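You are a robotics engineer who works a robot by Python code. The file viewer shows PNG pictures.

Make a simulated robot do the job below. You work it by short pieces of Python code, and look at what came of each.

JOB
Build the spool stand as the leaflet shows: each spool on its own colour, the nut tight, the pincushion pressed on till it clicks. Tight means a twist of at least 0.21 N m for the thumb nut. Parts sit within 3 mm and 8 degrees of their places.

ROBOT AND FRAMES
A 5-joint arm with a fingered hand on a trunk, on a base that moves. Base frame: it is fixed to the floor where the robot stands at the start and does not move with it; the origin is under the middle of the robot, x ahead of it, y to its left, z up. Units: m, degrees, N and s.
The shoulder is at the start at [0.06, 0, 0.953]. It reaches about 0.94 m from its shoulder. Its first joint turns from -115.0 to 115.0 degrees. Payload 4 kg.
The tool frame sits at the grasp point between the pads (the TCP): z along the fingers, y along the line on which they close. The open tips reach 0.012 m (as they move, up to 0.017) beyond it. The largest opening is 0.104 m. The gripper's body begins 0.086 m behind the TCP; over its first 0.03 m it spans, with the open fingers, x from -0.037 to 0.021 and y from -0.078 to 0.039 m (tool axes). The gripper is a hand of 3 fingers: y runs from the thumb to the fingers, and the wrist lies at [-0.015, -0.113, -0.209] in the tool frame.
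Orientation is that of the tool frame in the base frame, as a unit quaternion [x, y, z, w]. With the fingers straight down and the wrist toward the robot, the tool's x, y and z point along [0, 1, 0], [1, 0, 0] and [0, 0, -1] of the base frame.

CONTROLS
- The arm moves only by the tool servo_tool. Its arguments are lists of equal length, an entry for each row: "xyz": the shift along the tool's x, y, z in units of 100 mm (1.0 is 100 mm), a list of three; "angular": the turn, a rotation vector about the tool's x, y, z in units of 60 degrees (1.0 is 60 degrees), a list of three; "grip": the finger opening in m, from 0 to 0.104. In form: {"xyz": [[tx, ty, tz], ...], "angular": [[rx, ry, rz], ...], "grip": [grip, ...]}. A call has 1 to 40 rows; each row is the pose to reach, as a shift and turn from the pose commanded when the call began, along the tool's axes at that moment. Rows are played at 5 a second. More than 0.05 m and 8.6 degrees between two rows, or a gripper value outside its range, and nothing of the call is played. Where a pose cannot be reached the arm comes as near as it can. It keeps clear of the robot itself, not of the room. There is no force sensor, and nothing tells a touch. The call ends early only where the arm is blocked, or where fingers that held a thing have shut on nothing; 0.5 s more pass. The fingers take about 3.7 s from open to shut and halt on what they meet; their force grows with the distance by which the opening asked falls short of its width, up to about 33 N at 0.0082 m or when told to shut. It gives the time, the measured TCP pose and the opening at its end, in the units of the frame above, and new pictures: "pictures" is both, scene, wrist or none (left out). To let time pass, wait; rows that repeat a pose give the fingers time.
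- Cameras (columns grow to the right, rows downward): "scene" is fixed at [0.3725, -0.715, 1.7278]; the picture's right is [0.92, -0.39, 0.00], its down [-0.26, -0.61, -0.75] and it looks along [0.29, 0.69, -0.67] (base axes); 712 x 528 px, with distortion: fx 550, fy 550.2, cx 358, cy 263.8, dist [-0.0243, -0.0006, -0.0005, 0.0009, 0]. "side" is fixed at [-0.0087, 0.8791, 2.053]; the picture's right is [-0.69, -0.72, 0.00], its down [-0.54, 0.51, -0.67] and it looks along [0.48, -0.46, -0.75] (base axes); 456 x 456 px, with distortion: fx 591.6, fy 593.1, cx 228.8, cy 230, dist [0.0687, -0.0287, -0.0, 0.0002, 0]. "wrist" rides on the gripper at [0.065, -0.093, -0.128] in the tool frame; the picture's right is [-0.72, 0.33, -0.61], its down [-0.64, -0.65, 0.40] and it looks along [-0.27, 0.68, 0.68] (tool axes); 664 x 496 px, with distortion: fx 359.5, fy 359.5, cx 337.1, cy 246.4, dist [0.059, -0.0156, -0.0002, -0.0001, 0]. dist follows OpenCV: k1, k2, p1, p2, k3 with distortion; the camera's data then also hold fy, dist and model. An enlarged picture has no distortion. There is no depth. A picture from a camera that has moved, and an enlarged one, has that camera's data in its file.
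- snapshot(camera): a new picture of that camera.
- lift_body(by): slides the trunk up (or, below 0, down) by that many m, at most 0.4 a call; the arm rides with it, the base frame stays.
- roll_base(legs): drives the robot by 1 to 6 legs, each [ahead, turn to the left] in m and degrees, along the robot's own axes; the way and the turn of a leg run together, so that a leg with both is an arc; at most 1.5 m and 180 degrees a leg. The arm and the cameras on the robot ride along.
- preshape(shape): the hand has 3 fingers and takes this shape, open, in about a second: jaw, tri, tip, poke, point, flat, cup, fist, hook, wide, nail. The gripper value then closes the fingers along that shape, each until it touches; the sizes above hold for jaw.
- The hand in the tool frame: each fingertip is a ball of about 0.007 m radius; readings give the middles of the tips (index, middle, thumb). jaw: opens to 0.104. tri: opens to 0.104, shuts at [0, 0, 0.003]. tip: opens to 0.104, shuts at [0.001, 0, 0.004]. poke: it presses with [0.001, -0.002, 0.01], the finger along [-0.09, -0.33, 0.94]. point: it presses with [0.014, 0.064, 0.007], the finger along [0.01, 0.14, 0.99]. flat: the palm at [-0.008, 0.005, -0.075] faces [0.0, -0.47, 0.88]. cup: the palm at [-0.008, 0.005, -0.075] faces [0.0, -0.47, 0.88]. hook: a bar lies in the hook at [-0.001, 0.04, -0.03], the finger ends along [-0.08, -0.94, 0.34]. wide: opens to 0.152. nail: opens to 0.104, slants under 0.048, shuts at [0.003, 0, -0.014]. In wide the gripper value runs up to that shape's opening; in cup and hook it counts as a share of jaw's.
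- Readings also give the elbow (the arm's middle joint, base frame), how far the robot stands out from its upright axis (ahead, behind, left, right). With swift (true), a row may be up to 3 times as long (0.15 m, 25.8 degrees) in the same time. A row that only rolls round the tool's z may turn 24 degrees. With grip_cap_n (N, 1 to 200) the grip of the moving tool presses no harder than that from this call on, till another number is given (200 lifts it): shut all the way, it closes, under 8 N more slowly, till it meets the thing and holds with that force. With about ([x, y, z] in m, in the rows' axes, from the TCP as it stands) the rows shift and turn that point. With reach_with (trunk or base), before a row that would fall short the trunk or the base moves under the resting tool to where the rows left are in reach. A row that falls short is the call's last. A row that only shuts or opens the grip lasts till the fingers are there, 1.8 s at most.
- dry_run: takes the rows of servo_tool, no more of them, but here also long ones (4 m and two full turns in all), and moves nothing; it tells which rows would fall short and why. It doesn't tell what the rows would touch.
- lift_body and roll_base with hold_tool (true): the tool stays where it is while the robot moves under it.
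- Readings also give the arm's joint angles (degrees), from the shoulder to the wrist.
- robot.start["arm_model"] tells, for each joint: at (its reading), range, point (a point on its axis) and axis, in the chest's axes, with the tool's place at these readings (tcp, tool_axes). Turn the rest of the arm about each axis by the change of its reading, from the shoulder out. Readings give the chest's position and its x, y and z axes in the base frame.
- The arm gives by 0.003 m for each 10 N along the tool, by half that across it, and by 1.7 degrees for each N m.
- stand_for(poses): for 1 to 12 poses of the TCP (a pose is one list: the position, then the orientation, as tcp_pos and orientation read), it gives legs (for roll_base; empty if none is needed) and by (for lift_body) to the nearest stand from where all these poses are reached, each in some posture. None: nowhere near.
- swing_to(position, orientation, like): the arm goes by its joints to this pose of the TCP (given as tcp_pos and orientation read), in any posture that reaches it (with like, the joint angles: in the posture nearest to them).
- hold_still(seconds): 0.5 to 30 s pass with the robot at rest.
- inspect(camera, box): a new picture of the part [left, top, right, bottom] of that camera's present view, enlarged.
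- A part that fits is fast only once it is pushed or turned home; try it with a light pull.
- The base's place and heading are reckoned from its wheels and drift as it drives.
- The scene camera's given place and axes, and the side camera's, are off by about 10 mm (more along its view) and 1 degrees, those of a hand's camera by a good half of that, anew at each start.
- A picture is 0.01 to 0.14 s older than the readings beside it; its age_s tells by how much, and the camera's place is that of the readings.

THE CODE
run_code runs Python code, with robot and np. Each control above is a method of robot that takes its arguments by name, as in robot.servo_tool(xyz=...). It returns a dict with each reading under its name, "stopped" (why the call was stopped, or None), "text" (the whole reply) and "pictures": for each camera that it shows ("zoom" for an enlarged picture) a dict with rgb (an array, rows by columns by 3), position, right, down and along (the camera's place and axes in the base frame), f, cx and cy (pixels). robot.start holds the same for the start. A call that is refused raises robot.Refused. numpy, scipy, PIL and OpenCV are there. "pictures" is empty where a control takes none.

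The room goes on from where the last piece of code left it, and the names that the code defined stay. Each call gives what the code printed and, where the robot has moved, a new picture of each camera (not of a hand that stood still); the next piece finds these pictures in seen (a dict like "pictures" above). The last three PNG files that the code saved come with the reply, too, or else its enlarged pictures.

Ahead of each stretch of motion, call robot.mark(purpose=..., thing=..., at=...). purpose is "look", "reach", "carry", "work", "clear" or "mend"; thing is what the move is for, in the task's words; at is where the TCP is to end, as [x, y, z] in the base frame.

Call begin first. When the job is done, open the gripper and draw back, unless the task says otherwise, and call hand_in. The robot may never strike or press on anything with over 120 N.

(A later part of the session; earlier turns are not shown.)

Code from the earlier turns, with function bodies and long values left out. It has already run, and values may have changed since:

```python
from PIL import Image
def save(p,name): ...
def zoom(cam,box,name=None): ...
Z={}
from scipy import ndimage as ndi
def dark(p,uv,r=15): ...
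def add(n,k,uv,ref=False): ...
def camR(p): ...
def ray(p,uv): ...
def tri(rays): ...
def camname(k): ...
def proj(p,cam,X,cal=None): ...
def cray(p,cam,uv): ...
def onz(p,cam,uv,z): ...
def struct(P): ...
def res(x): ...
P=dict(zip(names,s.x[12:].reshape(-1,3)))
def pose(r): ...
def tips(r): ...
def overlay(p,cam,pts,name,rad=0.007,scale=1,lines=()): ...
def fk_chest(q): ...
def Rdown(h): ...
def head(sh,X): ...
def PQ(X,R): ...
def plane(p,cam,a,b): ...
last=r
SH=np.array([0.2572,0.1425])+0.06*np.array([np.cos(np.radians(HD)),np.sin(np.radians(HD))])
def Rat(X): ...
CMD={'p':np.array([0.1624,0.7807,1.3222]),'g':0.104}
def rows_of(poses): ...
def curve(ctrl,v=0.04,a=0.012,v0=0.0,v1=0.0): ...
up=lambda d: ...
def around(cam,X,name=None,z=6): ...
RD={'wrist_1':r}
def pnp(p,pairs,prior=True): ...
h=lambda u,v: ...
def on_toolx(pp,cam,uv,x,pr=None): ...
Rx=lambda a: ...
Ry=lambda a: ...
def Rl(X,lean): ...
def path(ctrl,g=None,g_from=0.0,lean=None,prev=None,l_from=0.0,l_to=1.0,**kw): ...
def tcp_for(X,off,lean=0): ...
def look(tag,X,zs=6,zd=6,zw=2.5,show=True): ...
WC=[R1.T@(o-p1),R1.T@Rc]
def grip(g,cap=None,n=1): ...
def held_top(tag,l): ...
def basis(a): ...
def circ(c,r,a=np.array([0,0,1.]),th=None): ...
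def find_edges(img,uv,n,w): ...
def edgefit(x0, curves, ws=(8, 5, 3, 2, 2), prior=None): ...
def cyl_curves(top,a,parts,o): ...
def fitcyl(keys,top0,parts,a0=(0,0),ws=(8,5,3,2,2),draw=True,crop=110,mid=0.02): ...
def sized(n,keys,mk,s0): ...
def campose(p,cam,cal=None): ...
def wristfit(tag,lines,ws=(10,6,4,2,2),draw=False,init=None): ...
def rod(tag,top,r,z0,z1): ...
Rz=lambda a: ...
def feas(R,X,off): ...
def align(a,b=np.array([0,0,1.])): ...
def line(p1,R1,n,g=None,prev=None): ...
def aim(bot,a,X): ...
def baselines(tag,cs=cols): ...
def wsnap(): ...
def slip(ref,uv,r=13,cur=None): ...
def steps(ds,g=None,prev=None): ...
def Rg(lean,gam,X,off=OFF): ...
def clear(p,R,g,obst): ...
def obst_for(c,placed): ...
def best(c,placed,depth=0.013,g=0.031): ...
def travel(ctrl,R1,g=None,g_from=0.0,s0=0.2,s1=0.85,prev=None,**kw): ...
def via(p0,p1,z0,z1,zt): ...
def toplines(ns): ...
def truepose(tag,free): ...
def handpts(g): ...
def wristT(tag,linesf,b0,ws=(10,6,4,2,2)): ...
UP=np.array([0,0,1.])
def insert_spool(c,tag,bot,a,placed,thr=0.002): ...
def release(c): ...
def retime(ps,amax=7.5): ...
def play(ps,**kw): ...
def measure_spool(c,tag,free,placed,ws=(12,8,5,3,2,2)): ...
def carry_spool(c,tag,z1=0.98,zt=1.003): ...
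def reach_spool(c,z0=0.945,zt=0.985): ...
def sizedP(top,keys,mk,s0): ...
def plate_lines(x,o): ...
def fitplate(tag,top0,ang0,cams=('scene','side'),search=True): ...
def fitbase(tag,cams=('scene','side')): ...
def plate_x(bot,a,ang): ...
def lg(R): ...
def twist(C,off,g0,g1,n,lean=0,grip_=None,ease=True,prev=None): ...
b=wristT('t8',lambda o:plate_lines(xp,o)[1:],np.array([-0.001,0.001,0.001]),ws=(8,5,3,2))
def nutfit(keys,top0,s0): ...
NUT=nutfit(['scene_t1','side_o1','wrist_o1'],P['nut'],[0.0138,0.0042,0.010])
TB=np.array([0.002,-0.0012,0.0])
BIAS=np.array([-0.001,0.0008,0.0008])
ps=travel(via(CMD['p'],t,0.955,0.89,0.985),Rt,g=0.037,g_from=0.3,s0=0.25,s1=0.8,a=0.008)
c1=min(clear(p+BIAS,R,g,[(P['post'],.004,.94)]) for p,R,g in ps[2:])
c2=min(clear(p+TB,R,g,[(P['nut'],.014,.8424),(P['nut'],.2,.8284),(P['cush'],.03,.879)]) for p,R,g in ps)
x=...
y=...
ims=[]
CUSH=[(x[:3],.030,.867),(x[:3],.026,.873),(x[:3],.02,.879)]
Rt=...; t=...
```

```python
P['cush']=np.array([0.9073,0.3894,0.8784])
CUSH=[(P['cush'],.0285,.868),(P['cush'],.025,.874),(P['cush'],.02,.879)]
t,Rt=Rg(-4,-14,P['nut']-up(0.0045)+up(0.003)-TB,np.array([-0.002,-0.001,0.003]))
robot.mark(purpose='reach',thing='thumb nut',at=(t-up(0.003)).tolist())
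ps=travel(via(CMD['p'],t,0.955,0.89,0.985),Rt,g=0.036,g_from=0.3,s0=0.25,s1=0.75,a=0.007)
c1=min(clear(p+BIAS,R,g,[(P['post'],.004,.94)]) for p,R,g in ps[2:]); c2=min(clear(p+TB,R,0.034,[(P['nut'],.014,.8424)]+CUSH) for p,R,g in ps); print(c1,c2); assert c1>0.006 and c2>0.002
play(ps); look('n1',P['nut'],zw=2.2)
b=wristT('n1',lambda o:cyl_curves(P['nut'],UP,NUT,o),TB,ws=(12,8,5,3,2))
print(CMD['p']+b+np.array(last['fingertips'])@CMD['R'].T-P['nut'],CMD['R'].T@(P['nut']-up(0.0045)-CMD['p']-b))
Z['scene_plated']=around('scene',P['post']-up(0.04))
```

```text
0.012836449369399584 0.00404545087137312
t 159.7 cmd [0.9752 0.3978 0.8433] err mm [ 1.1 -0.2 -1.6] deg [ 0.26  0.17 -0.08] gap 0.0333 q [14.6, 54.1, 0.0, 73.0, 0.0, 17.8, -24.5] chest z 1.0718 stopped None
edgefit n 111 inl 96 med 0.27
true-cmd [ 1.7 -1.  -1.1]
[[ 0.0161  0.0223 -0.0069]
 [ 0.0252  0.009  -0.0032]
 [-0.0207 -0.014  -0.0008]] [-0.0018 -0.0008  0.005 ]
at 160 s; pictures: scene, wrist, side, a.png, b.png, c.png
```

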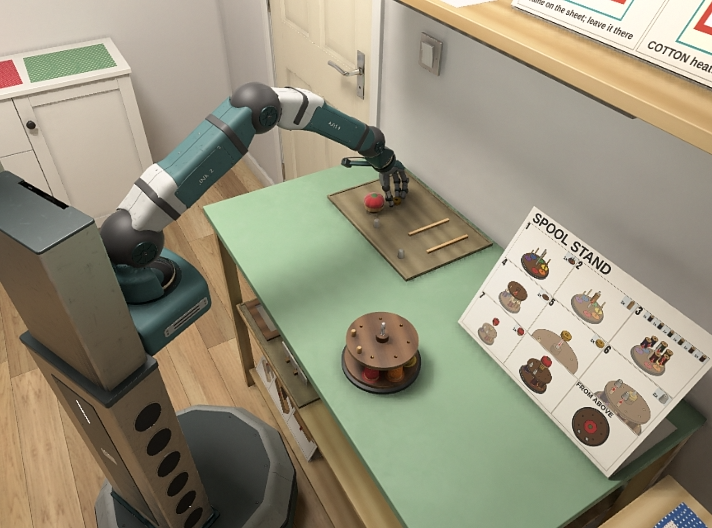

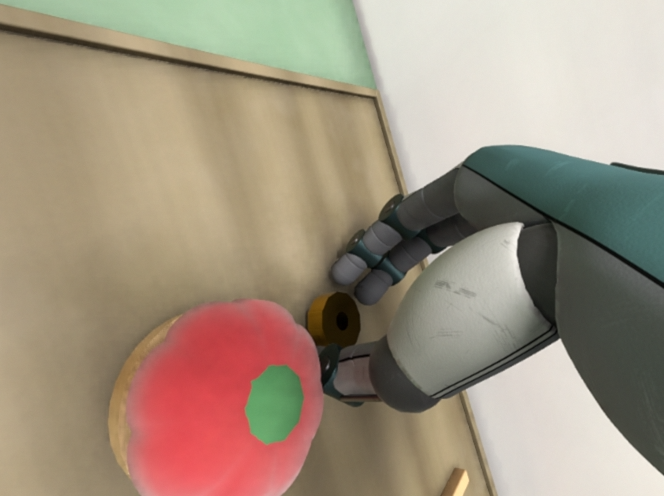

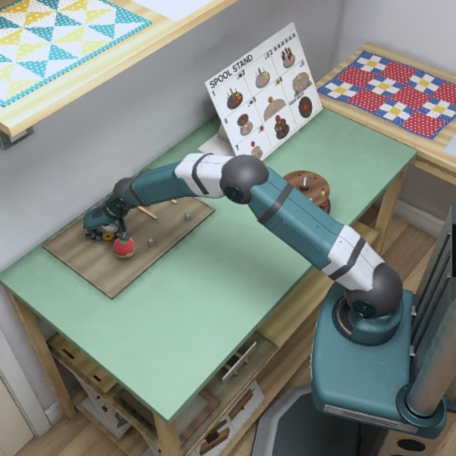

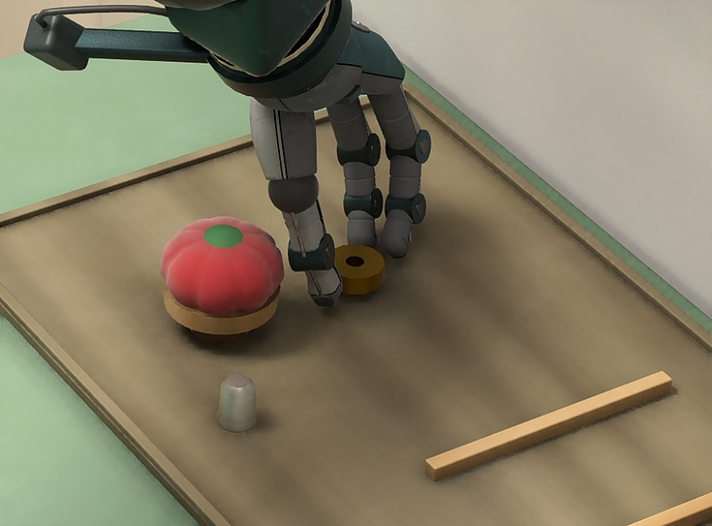

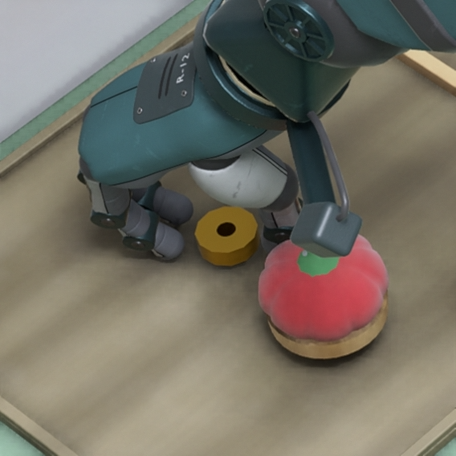

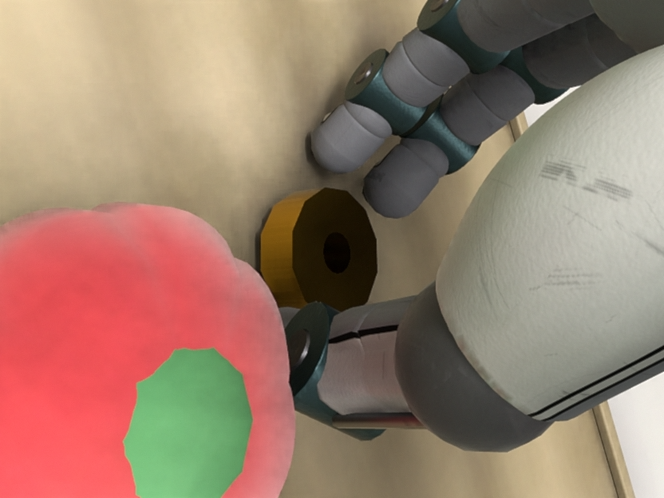

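```python
ps=steps([up(-0.0012)]*3,g=0.0)
r=play(ps,grip_cap_n=10); print(r['fingertips'])
look('n2',P['nut'],zw=2.2)
top,a=fitcyl(['scene_n2','side_n2'],P['nut'],NUT,ws=(5,4,2,2),draw=False); print(top-P['nut'],np.degrees(a[:2]))
```

```text
t 160.8 cmd [0.9752 0.3978 0.8421] err mm [ 2.4 -0.   0.1] deg [ 0.26  0.17 -0.08] gap 0.0201 q [14.6, 54.2, 0.0, 72.9, 0.0, 17.8, -24.5] chest z 1.0718 stopped None
[[0.006, 0.0166, 0.0045], [-0.0112, 0.0158, 0.0038], [-0.0002, -0.019, 0.0031]]
edgefit n 215 inl 186 med 0.22
[ 0.0004 -0.      0.0001] [0.6537 0.0909]
at 161 s; pictures: scene, wrist, side, a.png, b.png, c.png
```

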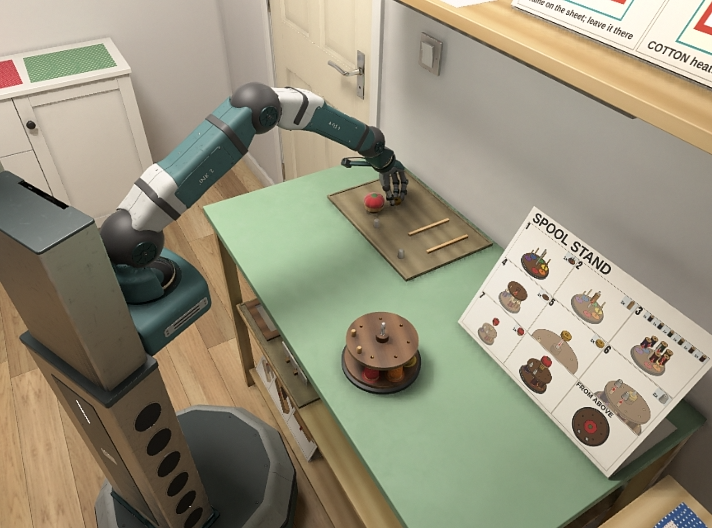

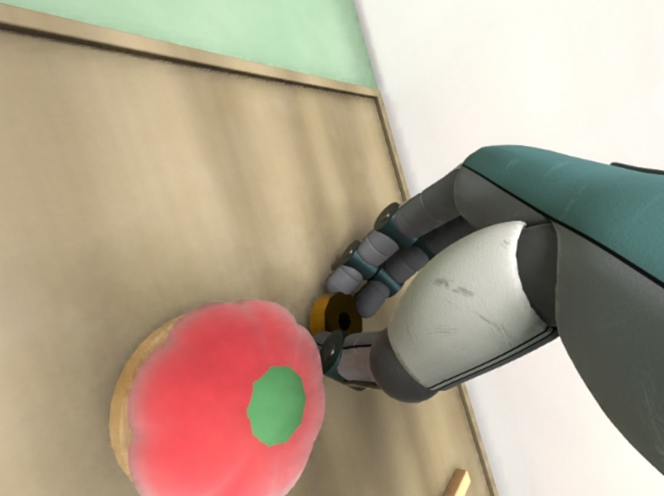

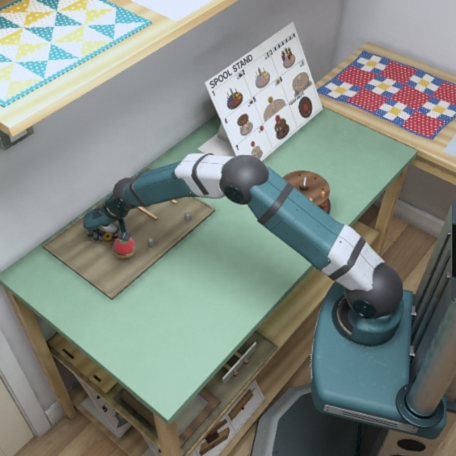

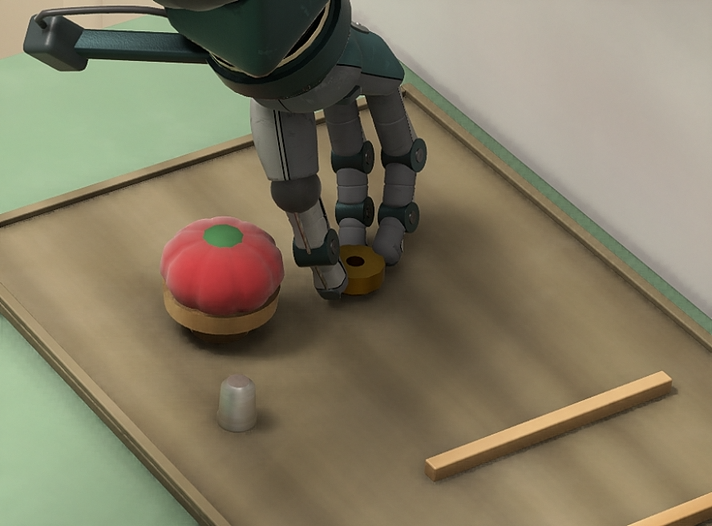

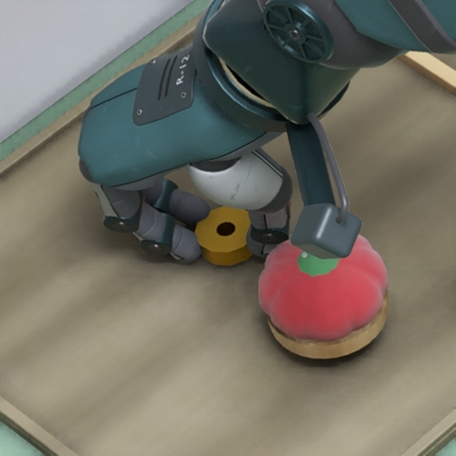

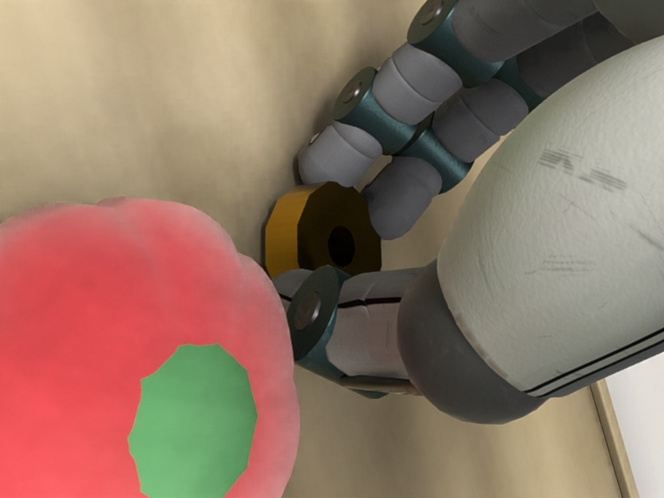

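```python
off=CMD['R'].T@(top-CMD['p']-b); BIAS=np.array([-0.0005,0.0,0.0005])
t,Rt=feas(CMD['R'],P['post']+up(0.021)-BIAS,off)
robot.mark(purpose='carry',thing='thumb nut',at=(t-up(0.015)).tolist())
r=play(travel(via(CMD['p'],t,0.91,t[2]+0.003,0.985),Rt,v=0.036,a=0.007)); print(r['fingertips'])
look('n3',P['post']+up(0.01),zw=1.6)
XP=plate_x(np.array([0.7063,-0.086,0.8884]),UP,171.6)
def platelines(tag):
    c=RD[tag][0]; o=c['p']+c['R']@WC[0]
    return plate_lines(XP,o)[1:]+cyl_curves(XP[:3],UP,[('front',0.0128,0),('front',0.0128,0.014)],o)
def wfit(tag,ws=(8,5,3,2,2)):
    cm=RD[tag][0]; wristfit(tag,platelines(tag),ws=ws,init=(cm['p']+BIAS+cm['R']@WC[0],cm['R']@WC[1]))
    o,Rc=Z['wrist_'+tag]['pose']; R=Rc@WC[1].T; p=o-R@WC[0]; print('true-cmd',((p-cm['p'])*1000).round(1)); return p,R
pt,Rtr=wfit('n3')
top,a=fitcyl(['scene_n3','side_n3','wrist_n3'],P['post']+up(0.021),NUT,ws=(12,8,5,3,2,2),mid=0.005,crop=80); print(top-P['post'],np.degrees(a[:2]))
around('scene',P['nut'],'b.png')
```

```text
t 166.0 cmd [ 0.7086 -0.0835  0.9589] err mm [ 3.5 -0.1  2.4] deg [-0.05  0.12 -0.22] gap 0.0195 q [65.5, 10.4, 0.0, 124.6, 0.0, 9.7, -24.6] chest z 1.0718 stopped None
[[0.0068, 0.015, 0.0037], [-0.0117, 0.0167, 0.0038], [0.0003, -0.0186, 0.0028]]
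edgefit n 427 inl 379 med 0.25
wrist shift mm [-1.3  0.6  1.9] deg [ 0.16 -0.17 -0.23]
true-cmd [-1.4  1.   2.1]
edgefit n 290 inl 232 med 0.25
[-0.0003  0.0004  0.0219] [1.8747 0.8097]
at 166 s; pictures: scene, wrist, side, c.png, fit.png, b.png
```

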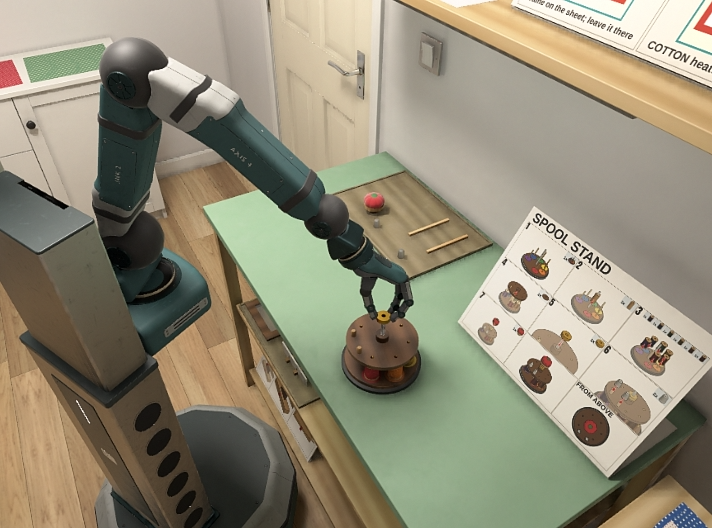

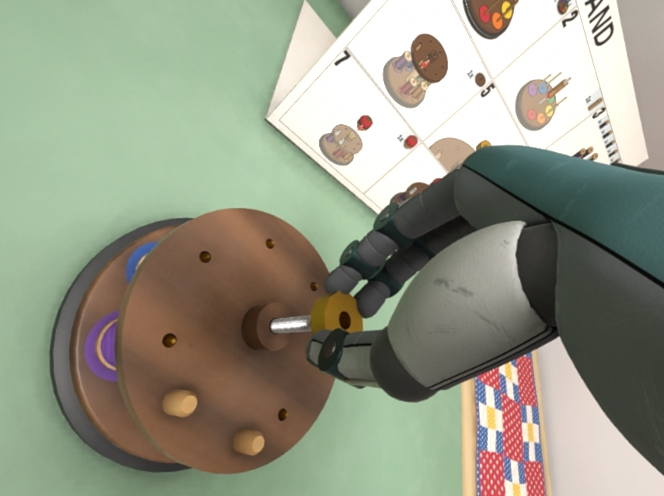

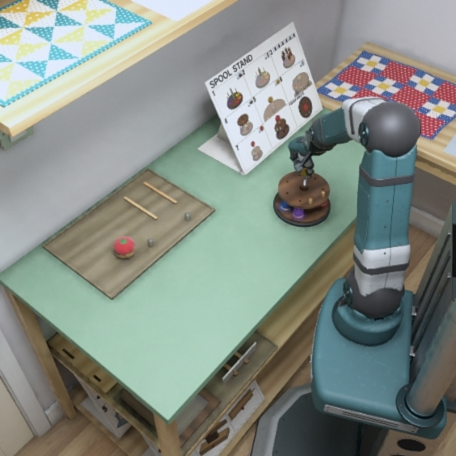

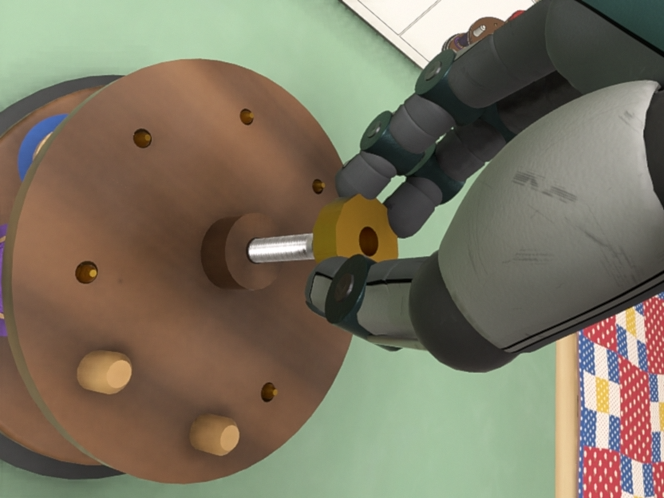

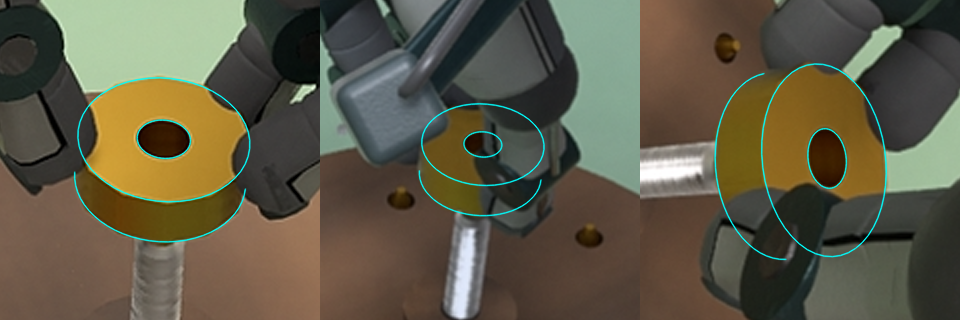

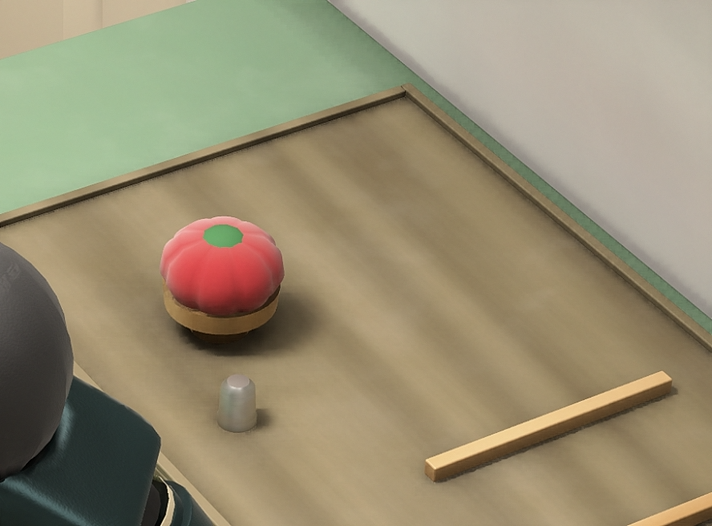

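```python
P['post']=np.array([0.7066,-0.0863,0.9399])
bot=top-a*0.014
p1,R1=aim(bot,a,P['post']+up(0.0015))
r=play(steps([up(-0.002),up(-0.004),up(-0.006)],prev=line(p1,R1,3)))
def nutlook(tag,z0,show=True):
    look(tag,np.r_[P['post'][:2],z0-0.005],zw=1.6,show=show); pt,Rtr=wfit(tag)
    top,a=fitcyl([c+'_'+tag for c in('scene','side','wrist')],np.r_[P['post'][:2],z0],NUT,ws=(12,8,5,3,2,2),mid=0.005,crop=80)
    print('nut top',top,'rel post',((top-P['post'])*1000).round(1),'tilt',np.degrees(a[:2]).round(1),'in tool',(Rtr.T@(top-a*0.0045-pt)*1000).round(1)); return top,a,pt,Rtr
print('in tool',(Rtr.T@(top-a*0.0045-pt)*1000).round(1))
top,a,pt,Rtr=nutlook('n4',0.9495)
```

```text
t 167.6 cmd [ 0.7091 -0.0838  0.9466] err mm [ 2.7 -0.2  1.8] deg [-0.01  0.16 -0.14] gap 0.0186 q [65.7, 11.7, 0.0, 126.1, 0.0, 5.8, -21.6] chest z 1.0718 stopped None
in tool [-2.7  0.1  4.6]
edgefit n 408 inl 364 med 0.24
wrist shift mm [-0.9  0.7  1. ] deg [ 0.13 -0.26 -0.13]
true-cmd [-1.1  1.3  1.1]
edgefit n 294 inl 230 med 0.25
nut top [ 0.7064 -0.0863  0.9483] rel post [-0.2 -0.   8.4] tilt [-0.6 -2.6] in tool [-2.9 -0.3  4.7]
at 168 s; pictures: scene, wrist, side, b.png, c.png, fit.png
```

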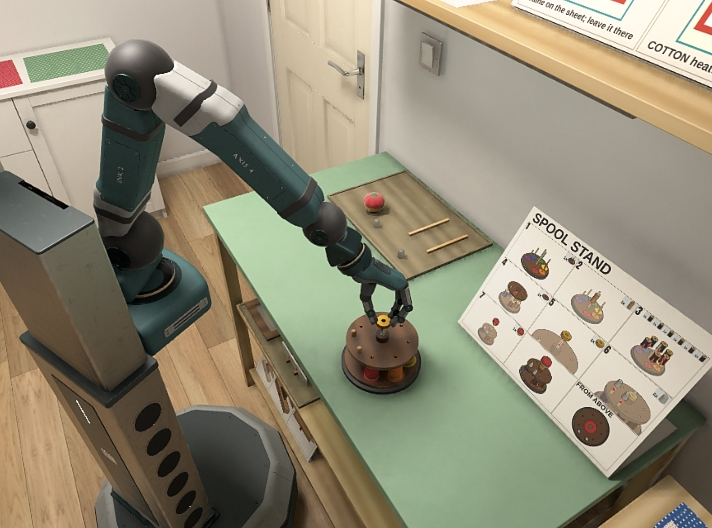

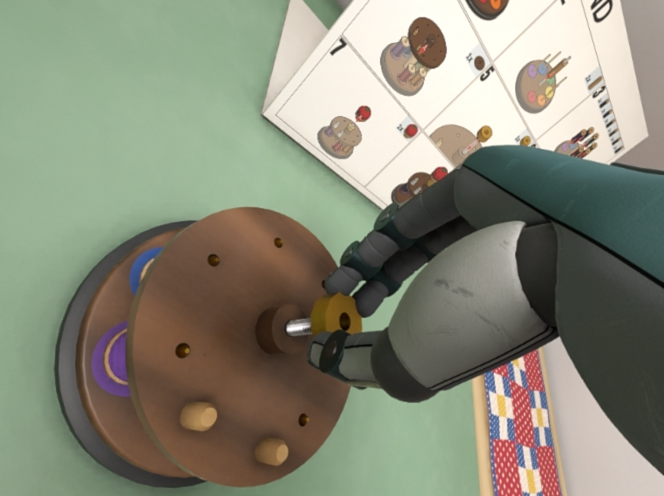

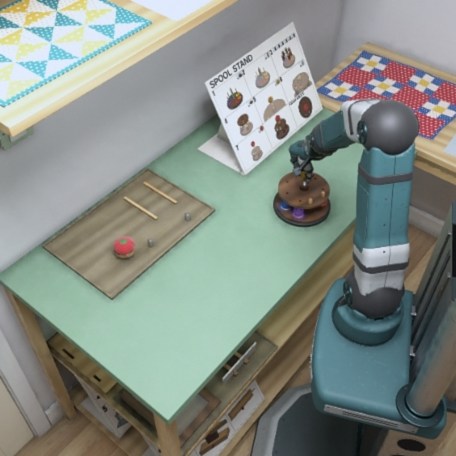

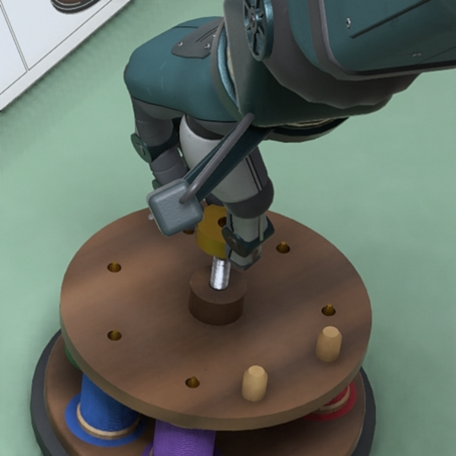

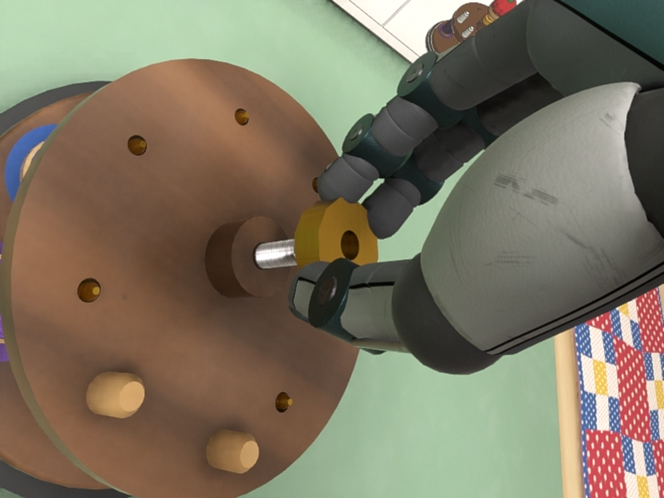

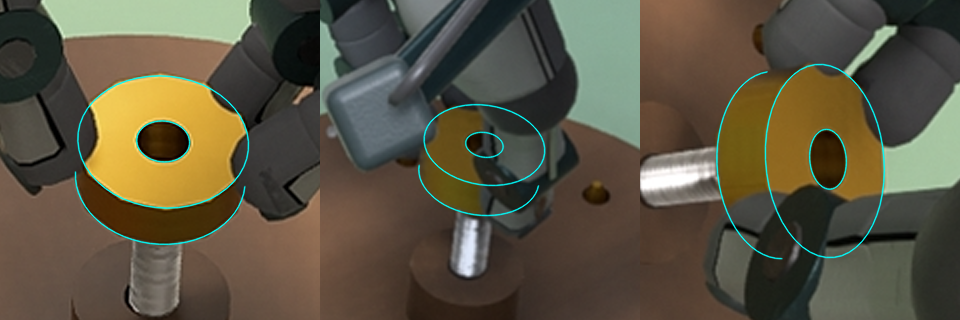

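```python
import io,contextlib
def quiet(f,*a,**k):
    with contextlib.redirect_stdout(io.StringIO()): return f(*a,**k)
for i in range(7):
    z=top[2]; d=min(0.0035,z-0.9244+0.001)
    play(steps([[0,-0.0003*(i==0),-d]]))
    top,a,pt,Rtr=quiet(nutlook,'n5',z-d*0.7)
    print('nut z',top[2].round(4),'moved',round((z-top[2])*1000,1),'tilt',np.degrees(a[:2]).round(1),'bias',((pt-CMD['p'])*1000).round(1),'in tool',(Rtr.T@(top-a*0.0045-pt)*1000).round(1))
    if z-top[2]<0.45*d or top[2]<0.925: break
```

```text
t 168.3 cmd [ 0.7091 -0.0841  0.9431] err mm [1.6 0.  0.8] deg [-0.02 -0.01 -0.04] gap 0.0175 q [65.8, 12.0, 0.0, 126.3, 0.0, 5.2, -21.7] chest z 1.0718 stopped None
nut z 0.9447 moved 3.6 tilt [-1.4 -0.6] bias [-2.   1.2  1.7] in tool [-3.1  0.2  5.4]
t 168.9 cmd [ 0.7091 -0.0841  0.9396] err mm [ 1.9 -0.9  1.4] deg [-0.02 -0.01 -0.04] gap 0.0175 q [65.8, 12.5, 0.0, 126.4, 0.0, 4.7, -21.7] chest z 1.0718 stopped None
nut z 0.9411 moved 3.6 tilt [-1.  -0.1] bias [-2.   1.4  1.6] in tool [-3.1 -0.1  5.5]
t 169.5 cmd [ 0.7091 -0.0841  0.9361] err mm [ 3.9 -0.5  1.3] deg [ 0.24  0.21 -0.17] gap 0.0174 q [65.8, 13.1, 0.0, 126.4, 0.0, 4.2, -21.6] chest z 1.0718 stopped None
nut z 0.9373 moved 3.8 tilt [-1.3 -0.4] bias [-0.9  0.8  1.1] in tool [-3.  -0.3  5.3]
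t 170.1 cmd [ 0.7091 -0.0841  0.9326] err mm [1.9 1.2 0.8] deg [ 0.06  0.07 -0.15] gap 0.0174 q [65.8, 13.5, 0.0, 126.7, 0.0, 3.4, -21.7] chest z 1.0718 stopped None
nut z 0.9338 moved 3.5 tilt [-1.  -0.4] bias [-1.9  1.3  1. ] in tool [-2.9 -0.1  5.1]
t 170.6 cmd [ 0.7091 -0.0841  0.9291] err mm [ 3.3 -1.2  0.6] deg [ 0.15  0.14 -0.16] gap 0.017 q [65.8, 14.0, 0.0, 126.8, 0.0, 2.9, -21.6] chest z 1.0718 stopped None
nut z 0.9292 moved 4.6 tilt [-0.1 -0.3] bias [-1.4  1.3  0.2] in tool [-2.8 -0.1  5.4]
t 171.0 cmd [ 0.7091 -0.0841  0.9256] err mm [2.3 0.4 2.9] deg [-0.01  0.16 -0.14] gap 0.0173 q [65.7, 14.3, 0.0, 126.8, 0.0, 2.4, -21.6] chest z 1.072 stopped None
nut z 0.9292 moved -0.0 tilt [-0.5 -0.3] bias [-1.3  1.4  2.7] in tool [-3.1 -0.1  4.4]
at 171 s; pictures: scene, wrist, side, b.png, c.png, fit.png
```

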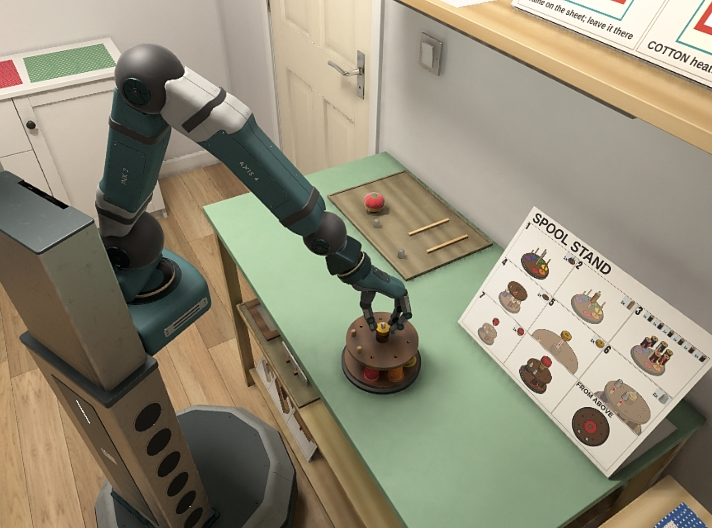

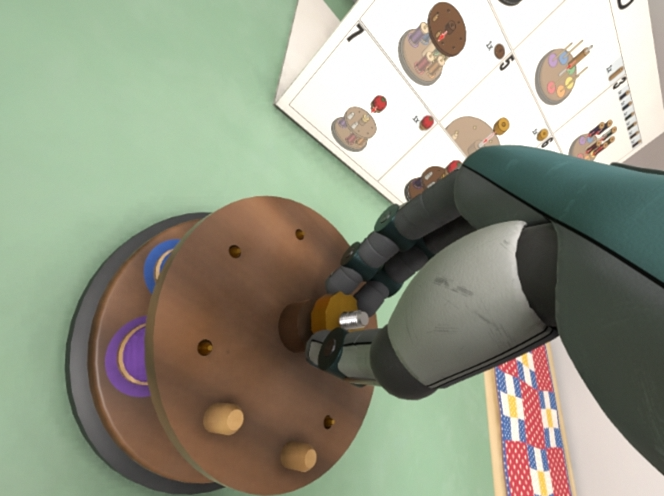

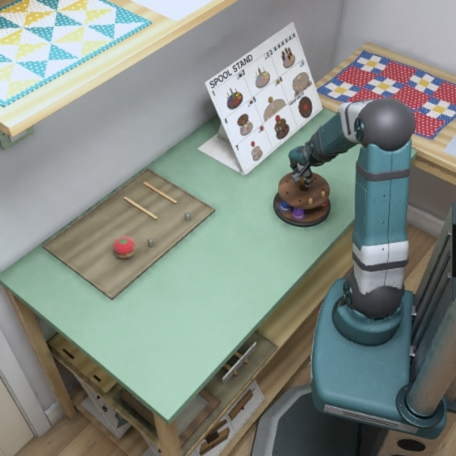

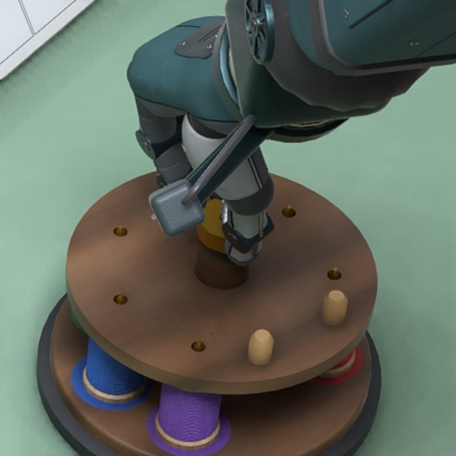

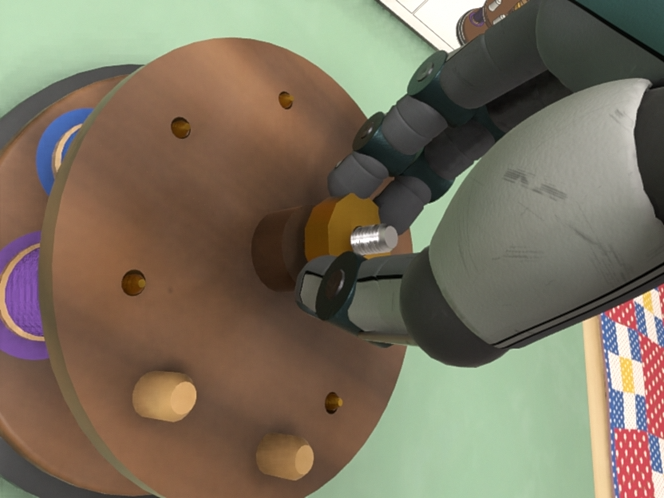

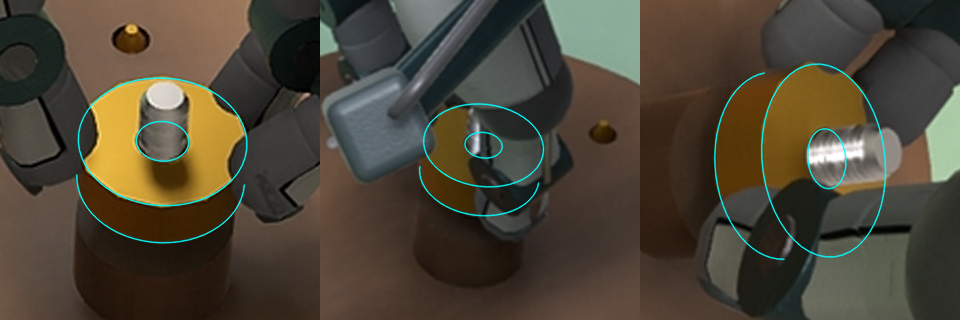

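```python
def nut_lines(x,o):
    c=np.array(x[:3]); th=x[3]+np.arange(13)*np.pi/6; V=c+0.014*np.stack([np.cos(th),np.sin(th),0*th],1); L=[]
    for i in range(12):
        s=np.linspace(0.12,0.88,6)[:,None]; E=V[i]+(V[i+1]-V[i])*s; L.append(E)
        n=(V[i]+V[i+1])/2-c
        if n@(o-V[i])>0.15*np.linalg.norm(n)*np.linalg.norm(o-V[i]): L.append(E-up(0.009))
    return L
def nutfit2(tag,z0,cams=('scene','side','wrist'),draw=True):
    keys=[c+'_'+tag for c in cams]
    cur=lambda x:[(Z[k],proj(Z[k],camname(k),L)) for k in keys for L in nut_lines(np.r_[NXY,x],campose(Z[k],camname(k))[0])]
    bestx=None
    for th in np.radians([0,10,20]):
        x=quiet(edgefit,[z0,th],cur,ws=(5,3,2,2)); sc=0
        for p,uv in cur(x):
            d=np.gradient(uv,axis=0); n=np.stack([-d[:,1],d[:,0]],1); n/=np.linalg.norm(n,axis=1)[:,None]
            q,ok=find_edges(p['rgb'],uv,n,2); sc+=np.exp(-(((uv-q)*n).sum(1)[ok]/0.4)**2).sum()
        if bestx is None or sc>bestx[0]: bestx=(sc,x)
    x=bestx[1]
    if draw:
        ims=[]
        for k in keys:
            c=camname(k); im=overlay(Z[k],c,[],None,scale=3,lines=nut_lines(np.r_[NXY,x],campose(Z[k],c)[0])); uv=(proj(Z[k],c,np.r_[NXY,x[0]-0.006])*3).astype(int)
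            ims.append(np.array(Image.fromarray(im).crop((uv[0]-220,uv[1]-220,uv[0]+220,uv[1]+220))))
        Image.fromarray(np.hstack(ims)).save('fit.png')
    print(tag,'nut z %.5f angle %.1f score %.0f'%(x[0],np.degrees(x[1])%30,bestx[0])); return x
NXY=top[:2].copy(); print(NXY,lg(CMD['R']))
nutfit2('n5',0.9292)
offn=Rtr.T@(top-a*0.0045-pt); Cn=CMD['p']+CMD['R']@offn; l0,g0,_=lg(CMD['R'])
robot.mark(purpose='work',thing='thumb nut',at=Rg(l0,20,Cn,offn)[0].tolist())
r=play(twist(Cn+up(0.0005),offn,g0,20,9,lean=l0)); print(r['fingertips'],lg(CMD['R']))
def nutstate(tag,z0):
    look(tag,np.r_[NXY,z0-0.005],zw=1.6,show=False); pt,Rtr=quiet(wfit,tag); x=nutfit2(tag,z0)
    print('bias',((pt-CMD['p'])*1000).round(1),'nut in tool',(Rtr.T@(np.r_[NXY,x[0]-0.0045]-pt)*1000).round(1),'tips below top',((x[0]-(pt+np.array(last['fingertips'])@Rtr.T)[:,2])*1000).round(1)); return x,pt-CMD['p']
xn,b=nutstate('n6',0.929); fitbase('n6')
```

```text
[ 0.7065 -0.0865] (np.float64(-2.3591845212523954), np.float64(-12.781699671378007), np.float64(-15.694273564117262))
n5 nut z 0.92910 angle 1.2 score 92
t 173.5 cmd [ 0.7092 -0.0876  0.9277] err mm [1.8 0.7 1.5] deg [ 0.17 -0.06 -0.09] gap 0.0178 q [69.8, 13.2, 0.0, 131.7, 0.0, -4.2, 32.8] chest z 1.0718 stopped None
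[[0.0054, 0.0164, 0.0055], [-0.0107, 0.0173, 0.0035], [0.0009, -0.018, 0.0025]] (np.float64(-2.3591845212523954), np.float64(19.999999999999993), np.float64(-62.56929916594176))
Traceback (most recent call last):
  File "code69", line 33, in nutstate
    look(tag,np.r_[NXY,z0-0.005],zw=1.6,show=False); pt,Rtr=quiet(wfit,tag); x=nutfit2(tag,z0)
                                                                               ~~~~~~~^^^^^^^^
  File "code69", line 14, in nutfit2
    x=quiet(edgefit,[z0,th],cur,ws=(5,3,2,2)); sc=0
  File "code68", line 4, in quiet
    with contextlib.redirect_stdout(io.StringIO()): return f(*a,**k)
                                                           ~^^^^^^^^
  File "code20", line 26, in edgefit
    s=least_squares(f,x,x_scale=0.001,loss='cauchy',f_scale=max(0.4,w/4)); x=s.x
ValueError: could not broadcast input array from shape (183,) into shape (186,)
at 173 s; pictures: scene, wrist, side, fit.png
```

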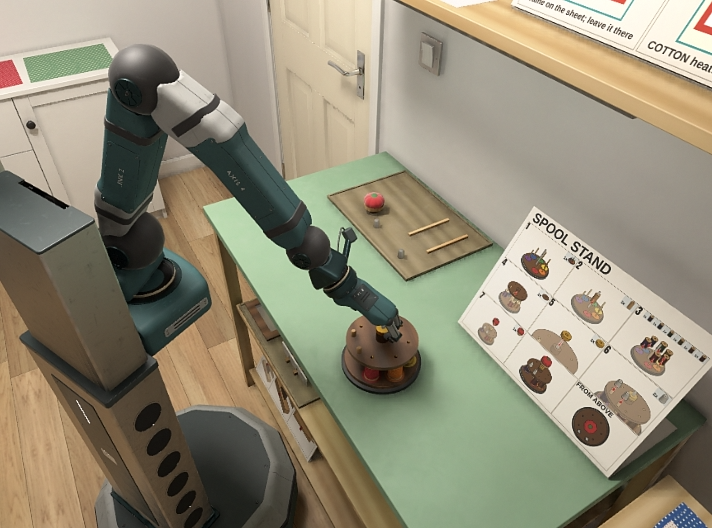

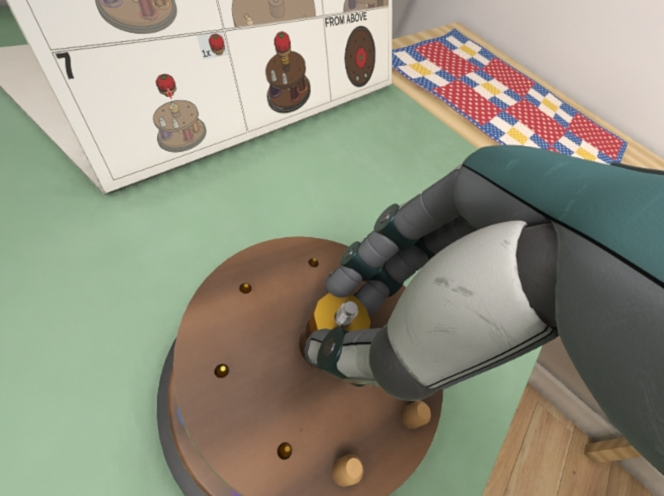

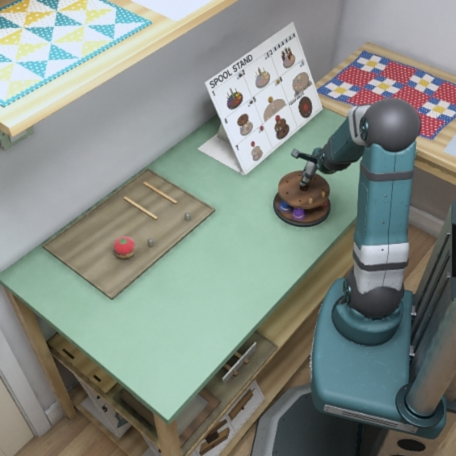

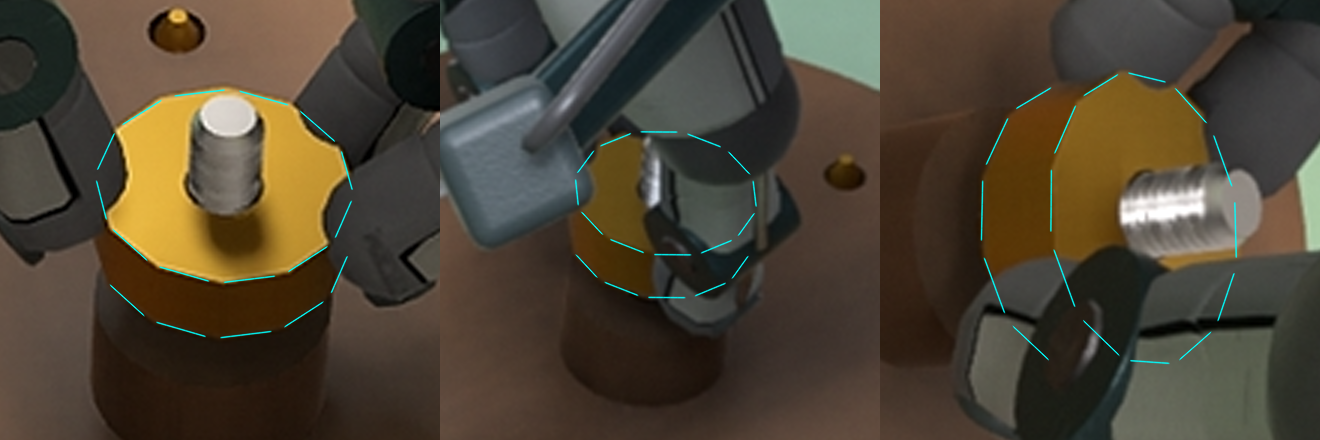

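```python
def nut_lines(x,o,th0=None):
    c=np.array(x[:3]); th=x[3]+np.arange(13)*np.pi/6; V=c+0.014*np.stack([np.cos(th),np.sin(th),0*th],1); L=[]
    th0=x[3] if th0 is None else th0; ph=np.arctan2(o[1]-NXY[1],o[0]-NXY[0])
    for i in range(12):
        s=np.linspace(0.12,0.88,6)[:,None]; E=V[i]+(V[i+1]-V[i])*s; L.append(E)
        if np.cos(th0+(i+.5)*np.pi/6-ph)>0.3: L.append(E-up(0.009))
    return L
def nutfit2(tag,z0,cams=('scene','side','wrist'),draw=True):
    keys=[c+'_'+tag for c in cams]; G={}
    for k in keys:
        im=Z[k]['rgb'].astype(float)**0.5*16
        G[k]=[[ndi.gaussian_filter(im[...,c],0.8,order=o) for c in range(3)] for o in((0,1),(1,0))]
    def score(x):
        s=0
        for k in keys:
            c=camname(k); uv=proj(Z[k],c,np.array(nut_lines(np.r_[NXY+x[2:4]/1000,x[0]/1000,np.radians(x[1])],campose(Z[k],c)[0],np.radians(15))))
            d=uv[:,-1]-uv[:,0]; n=np.stack([-d[:,1],d[:,0]],1); n/=np.linalg.norm(n,axis=1)[:,None]
            g=np.sqrt(sum((ndi.map_coordinates(G[k][0][ch],[uv[...,1],uv[...,0]],order=1)*n[:,:1]+ndi.map_coordinates(G[k][1][ch],[uv[...,1],uv[...,0]],order=1)*n[:,1:])**2 for ch in range(3)))
            s+=(g**0.7).sum()
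        return s
    from scipy.optimize import minimize
    x0=max((np.array([z,th,0,0.]) for z in z0*1000+np.arange(-1.5,1.01,0.25) for th in range(0,30,3)),key=score)
    s=minimize(lambda x:-score(x),x0,method='Nelder-Mead',options={'initial_simplex':np.vstack([x0,x0+np.diag([.2,2,.15,.15])]),'xatol':0.02,'fatol':0.1}); y=s.x
    x=np.array([y[0]/1000,np.radians(y[1])])
    if draw:
        ims=[]
        for k in keys:
            c=camname(k); im=overlay(Z[k],c,[],None,scale=3,lines=nut_lines(np.r_[NXY+y[2:]/1000,x],campose(Z[k],c)[0])); uv=(proj(Z[k],c,np.r_[NXY,x[0]-0.006])*3).astype(int)
            ims.append(np.array(Image.fromarray(im).crop((uv[0]-220,uv[1]-220,uv[0]+220,uv[1]+220))))
        Image.fromarray(np.hstack(ims)).save('fit.png')
    print(tag,'nut z %.5f angle %.1f score %.0f'%(x[0],y[1]%30,-s.fun),y[2:].round(2)); return x
nutfit2('n5',0.9292,draw=False)
xn,b=nutstate('n6',0.929); fitbase('n6')
```

```text
n5 nut z 0.92915 angle 4.3 score 2264 [-0.01  0.02]
n6 nut z 0.92898 angle 19.2 score 1989 [ 0.05 -0.17]
bias [-0.9  2.   2.2] nut in tool [-3.8  0.2  4.4] tips below top [3.  6.6 0.4]
edgefit n 97 inl 86 med 0.23
base shift mm [-0.01  0.05] deg -0.02
at 173 s; pictures: fit.png
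```

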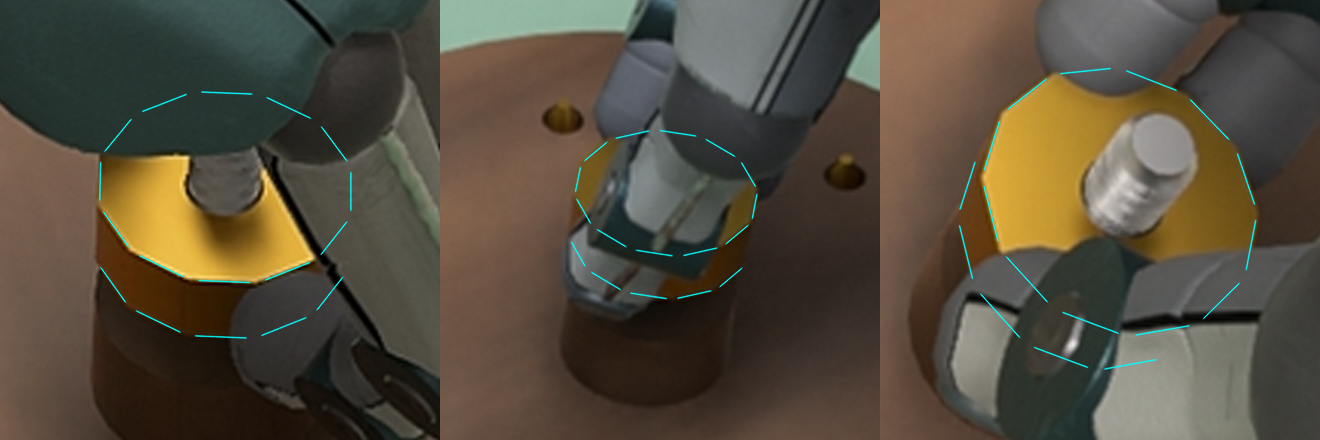

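```python
BIAS=np.array([-0.0011,0.0012,0.0009])
TH=np.array([0.0,-0.0405,0.0025])
hd=np.radians(head(SH,P['post'])); e0=-np.array([np.cos(hd),np.sin(hd),0])
Cn3=np.r_[NXY,xn[0]-0.0055]
p1,R1=Rg(0,0,Cn3+0.0225*e0-BIAS,TH)
C1=CMD['p']+CMD['R']@offn; C2=p1+R1@offn
ps=[(CMD['p'],CMD['R'],0.032)]
for i,s in enumerate(np.linspace(0,1,9)[1:]):
    u=0.5*s+0.5*s*s*(3-2*s); p,R=Rg(l0*(1-u),20*(1-u),C1+(C2-C1)*u**1.5,offn); ps.append((p,R,0.066))
robot.mark(purpose='work',thing='thumb nut',at=p1.tolist())
r=play(ps); print(r['fingertips'])
xn,b=nutstate('n7',0.929); T=CMD['p']+b+np.array(r['fingertips'])@CMD['R'].T; print(T[2]-np.r_[NXY,xn[0]],np.hypot(*(T[2,:2]-NXY)))
overlay(Z['scene_n7'],'scene',T,'a.png',scale=2); overlay(Z['side_n7'],'side',T,'b.png',scale=2)
```

```text
t 176.3 cmd [ 0.7223 -0.0981  0.9251] err mm [ 1.3 -0.9  1.5] deg [-0.05  0.1  -0.15] gap 0.0676 q [68.0, 16.5, 0.0, 124.4, 0.0, 2.3, 0.1] chest z 1.0718 stopped None
[[0.0057, 0.0393, 0.004], [-0.011, 0.0407, 0.0039], [-0.0003, -0.041, 0.0031]]
n7 nut z 0.92907 angle 18.3 score 2547 [-0.05 -0.11]
bias [-2.3  1.4  1.8] nut in tool [  0.6 -16.9   2.3] tips below top [6.3 6.2 5.3]
[-0.0202  0.0132 -0.0053] 0.024122382757521574
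at 176 s; pictures: scene, wrist, side, fit.png, a.png, b.png
```

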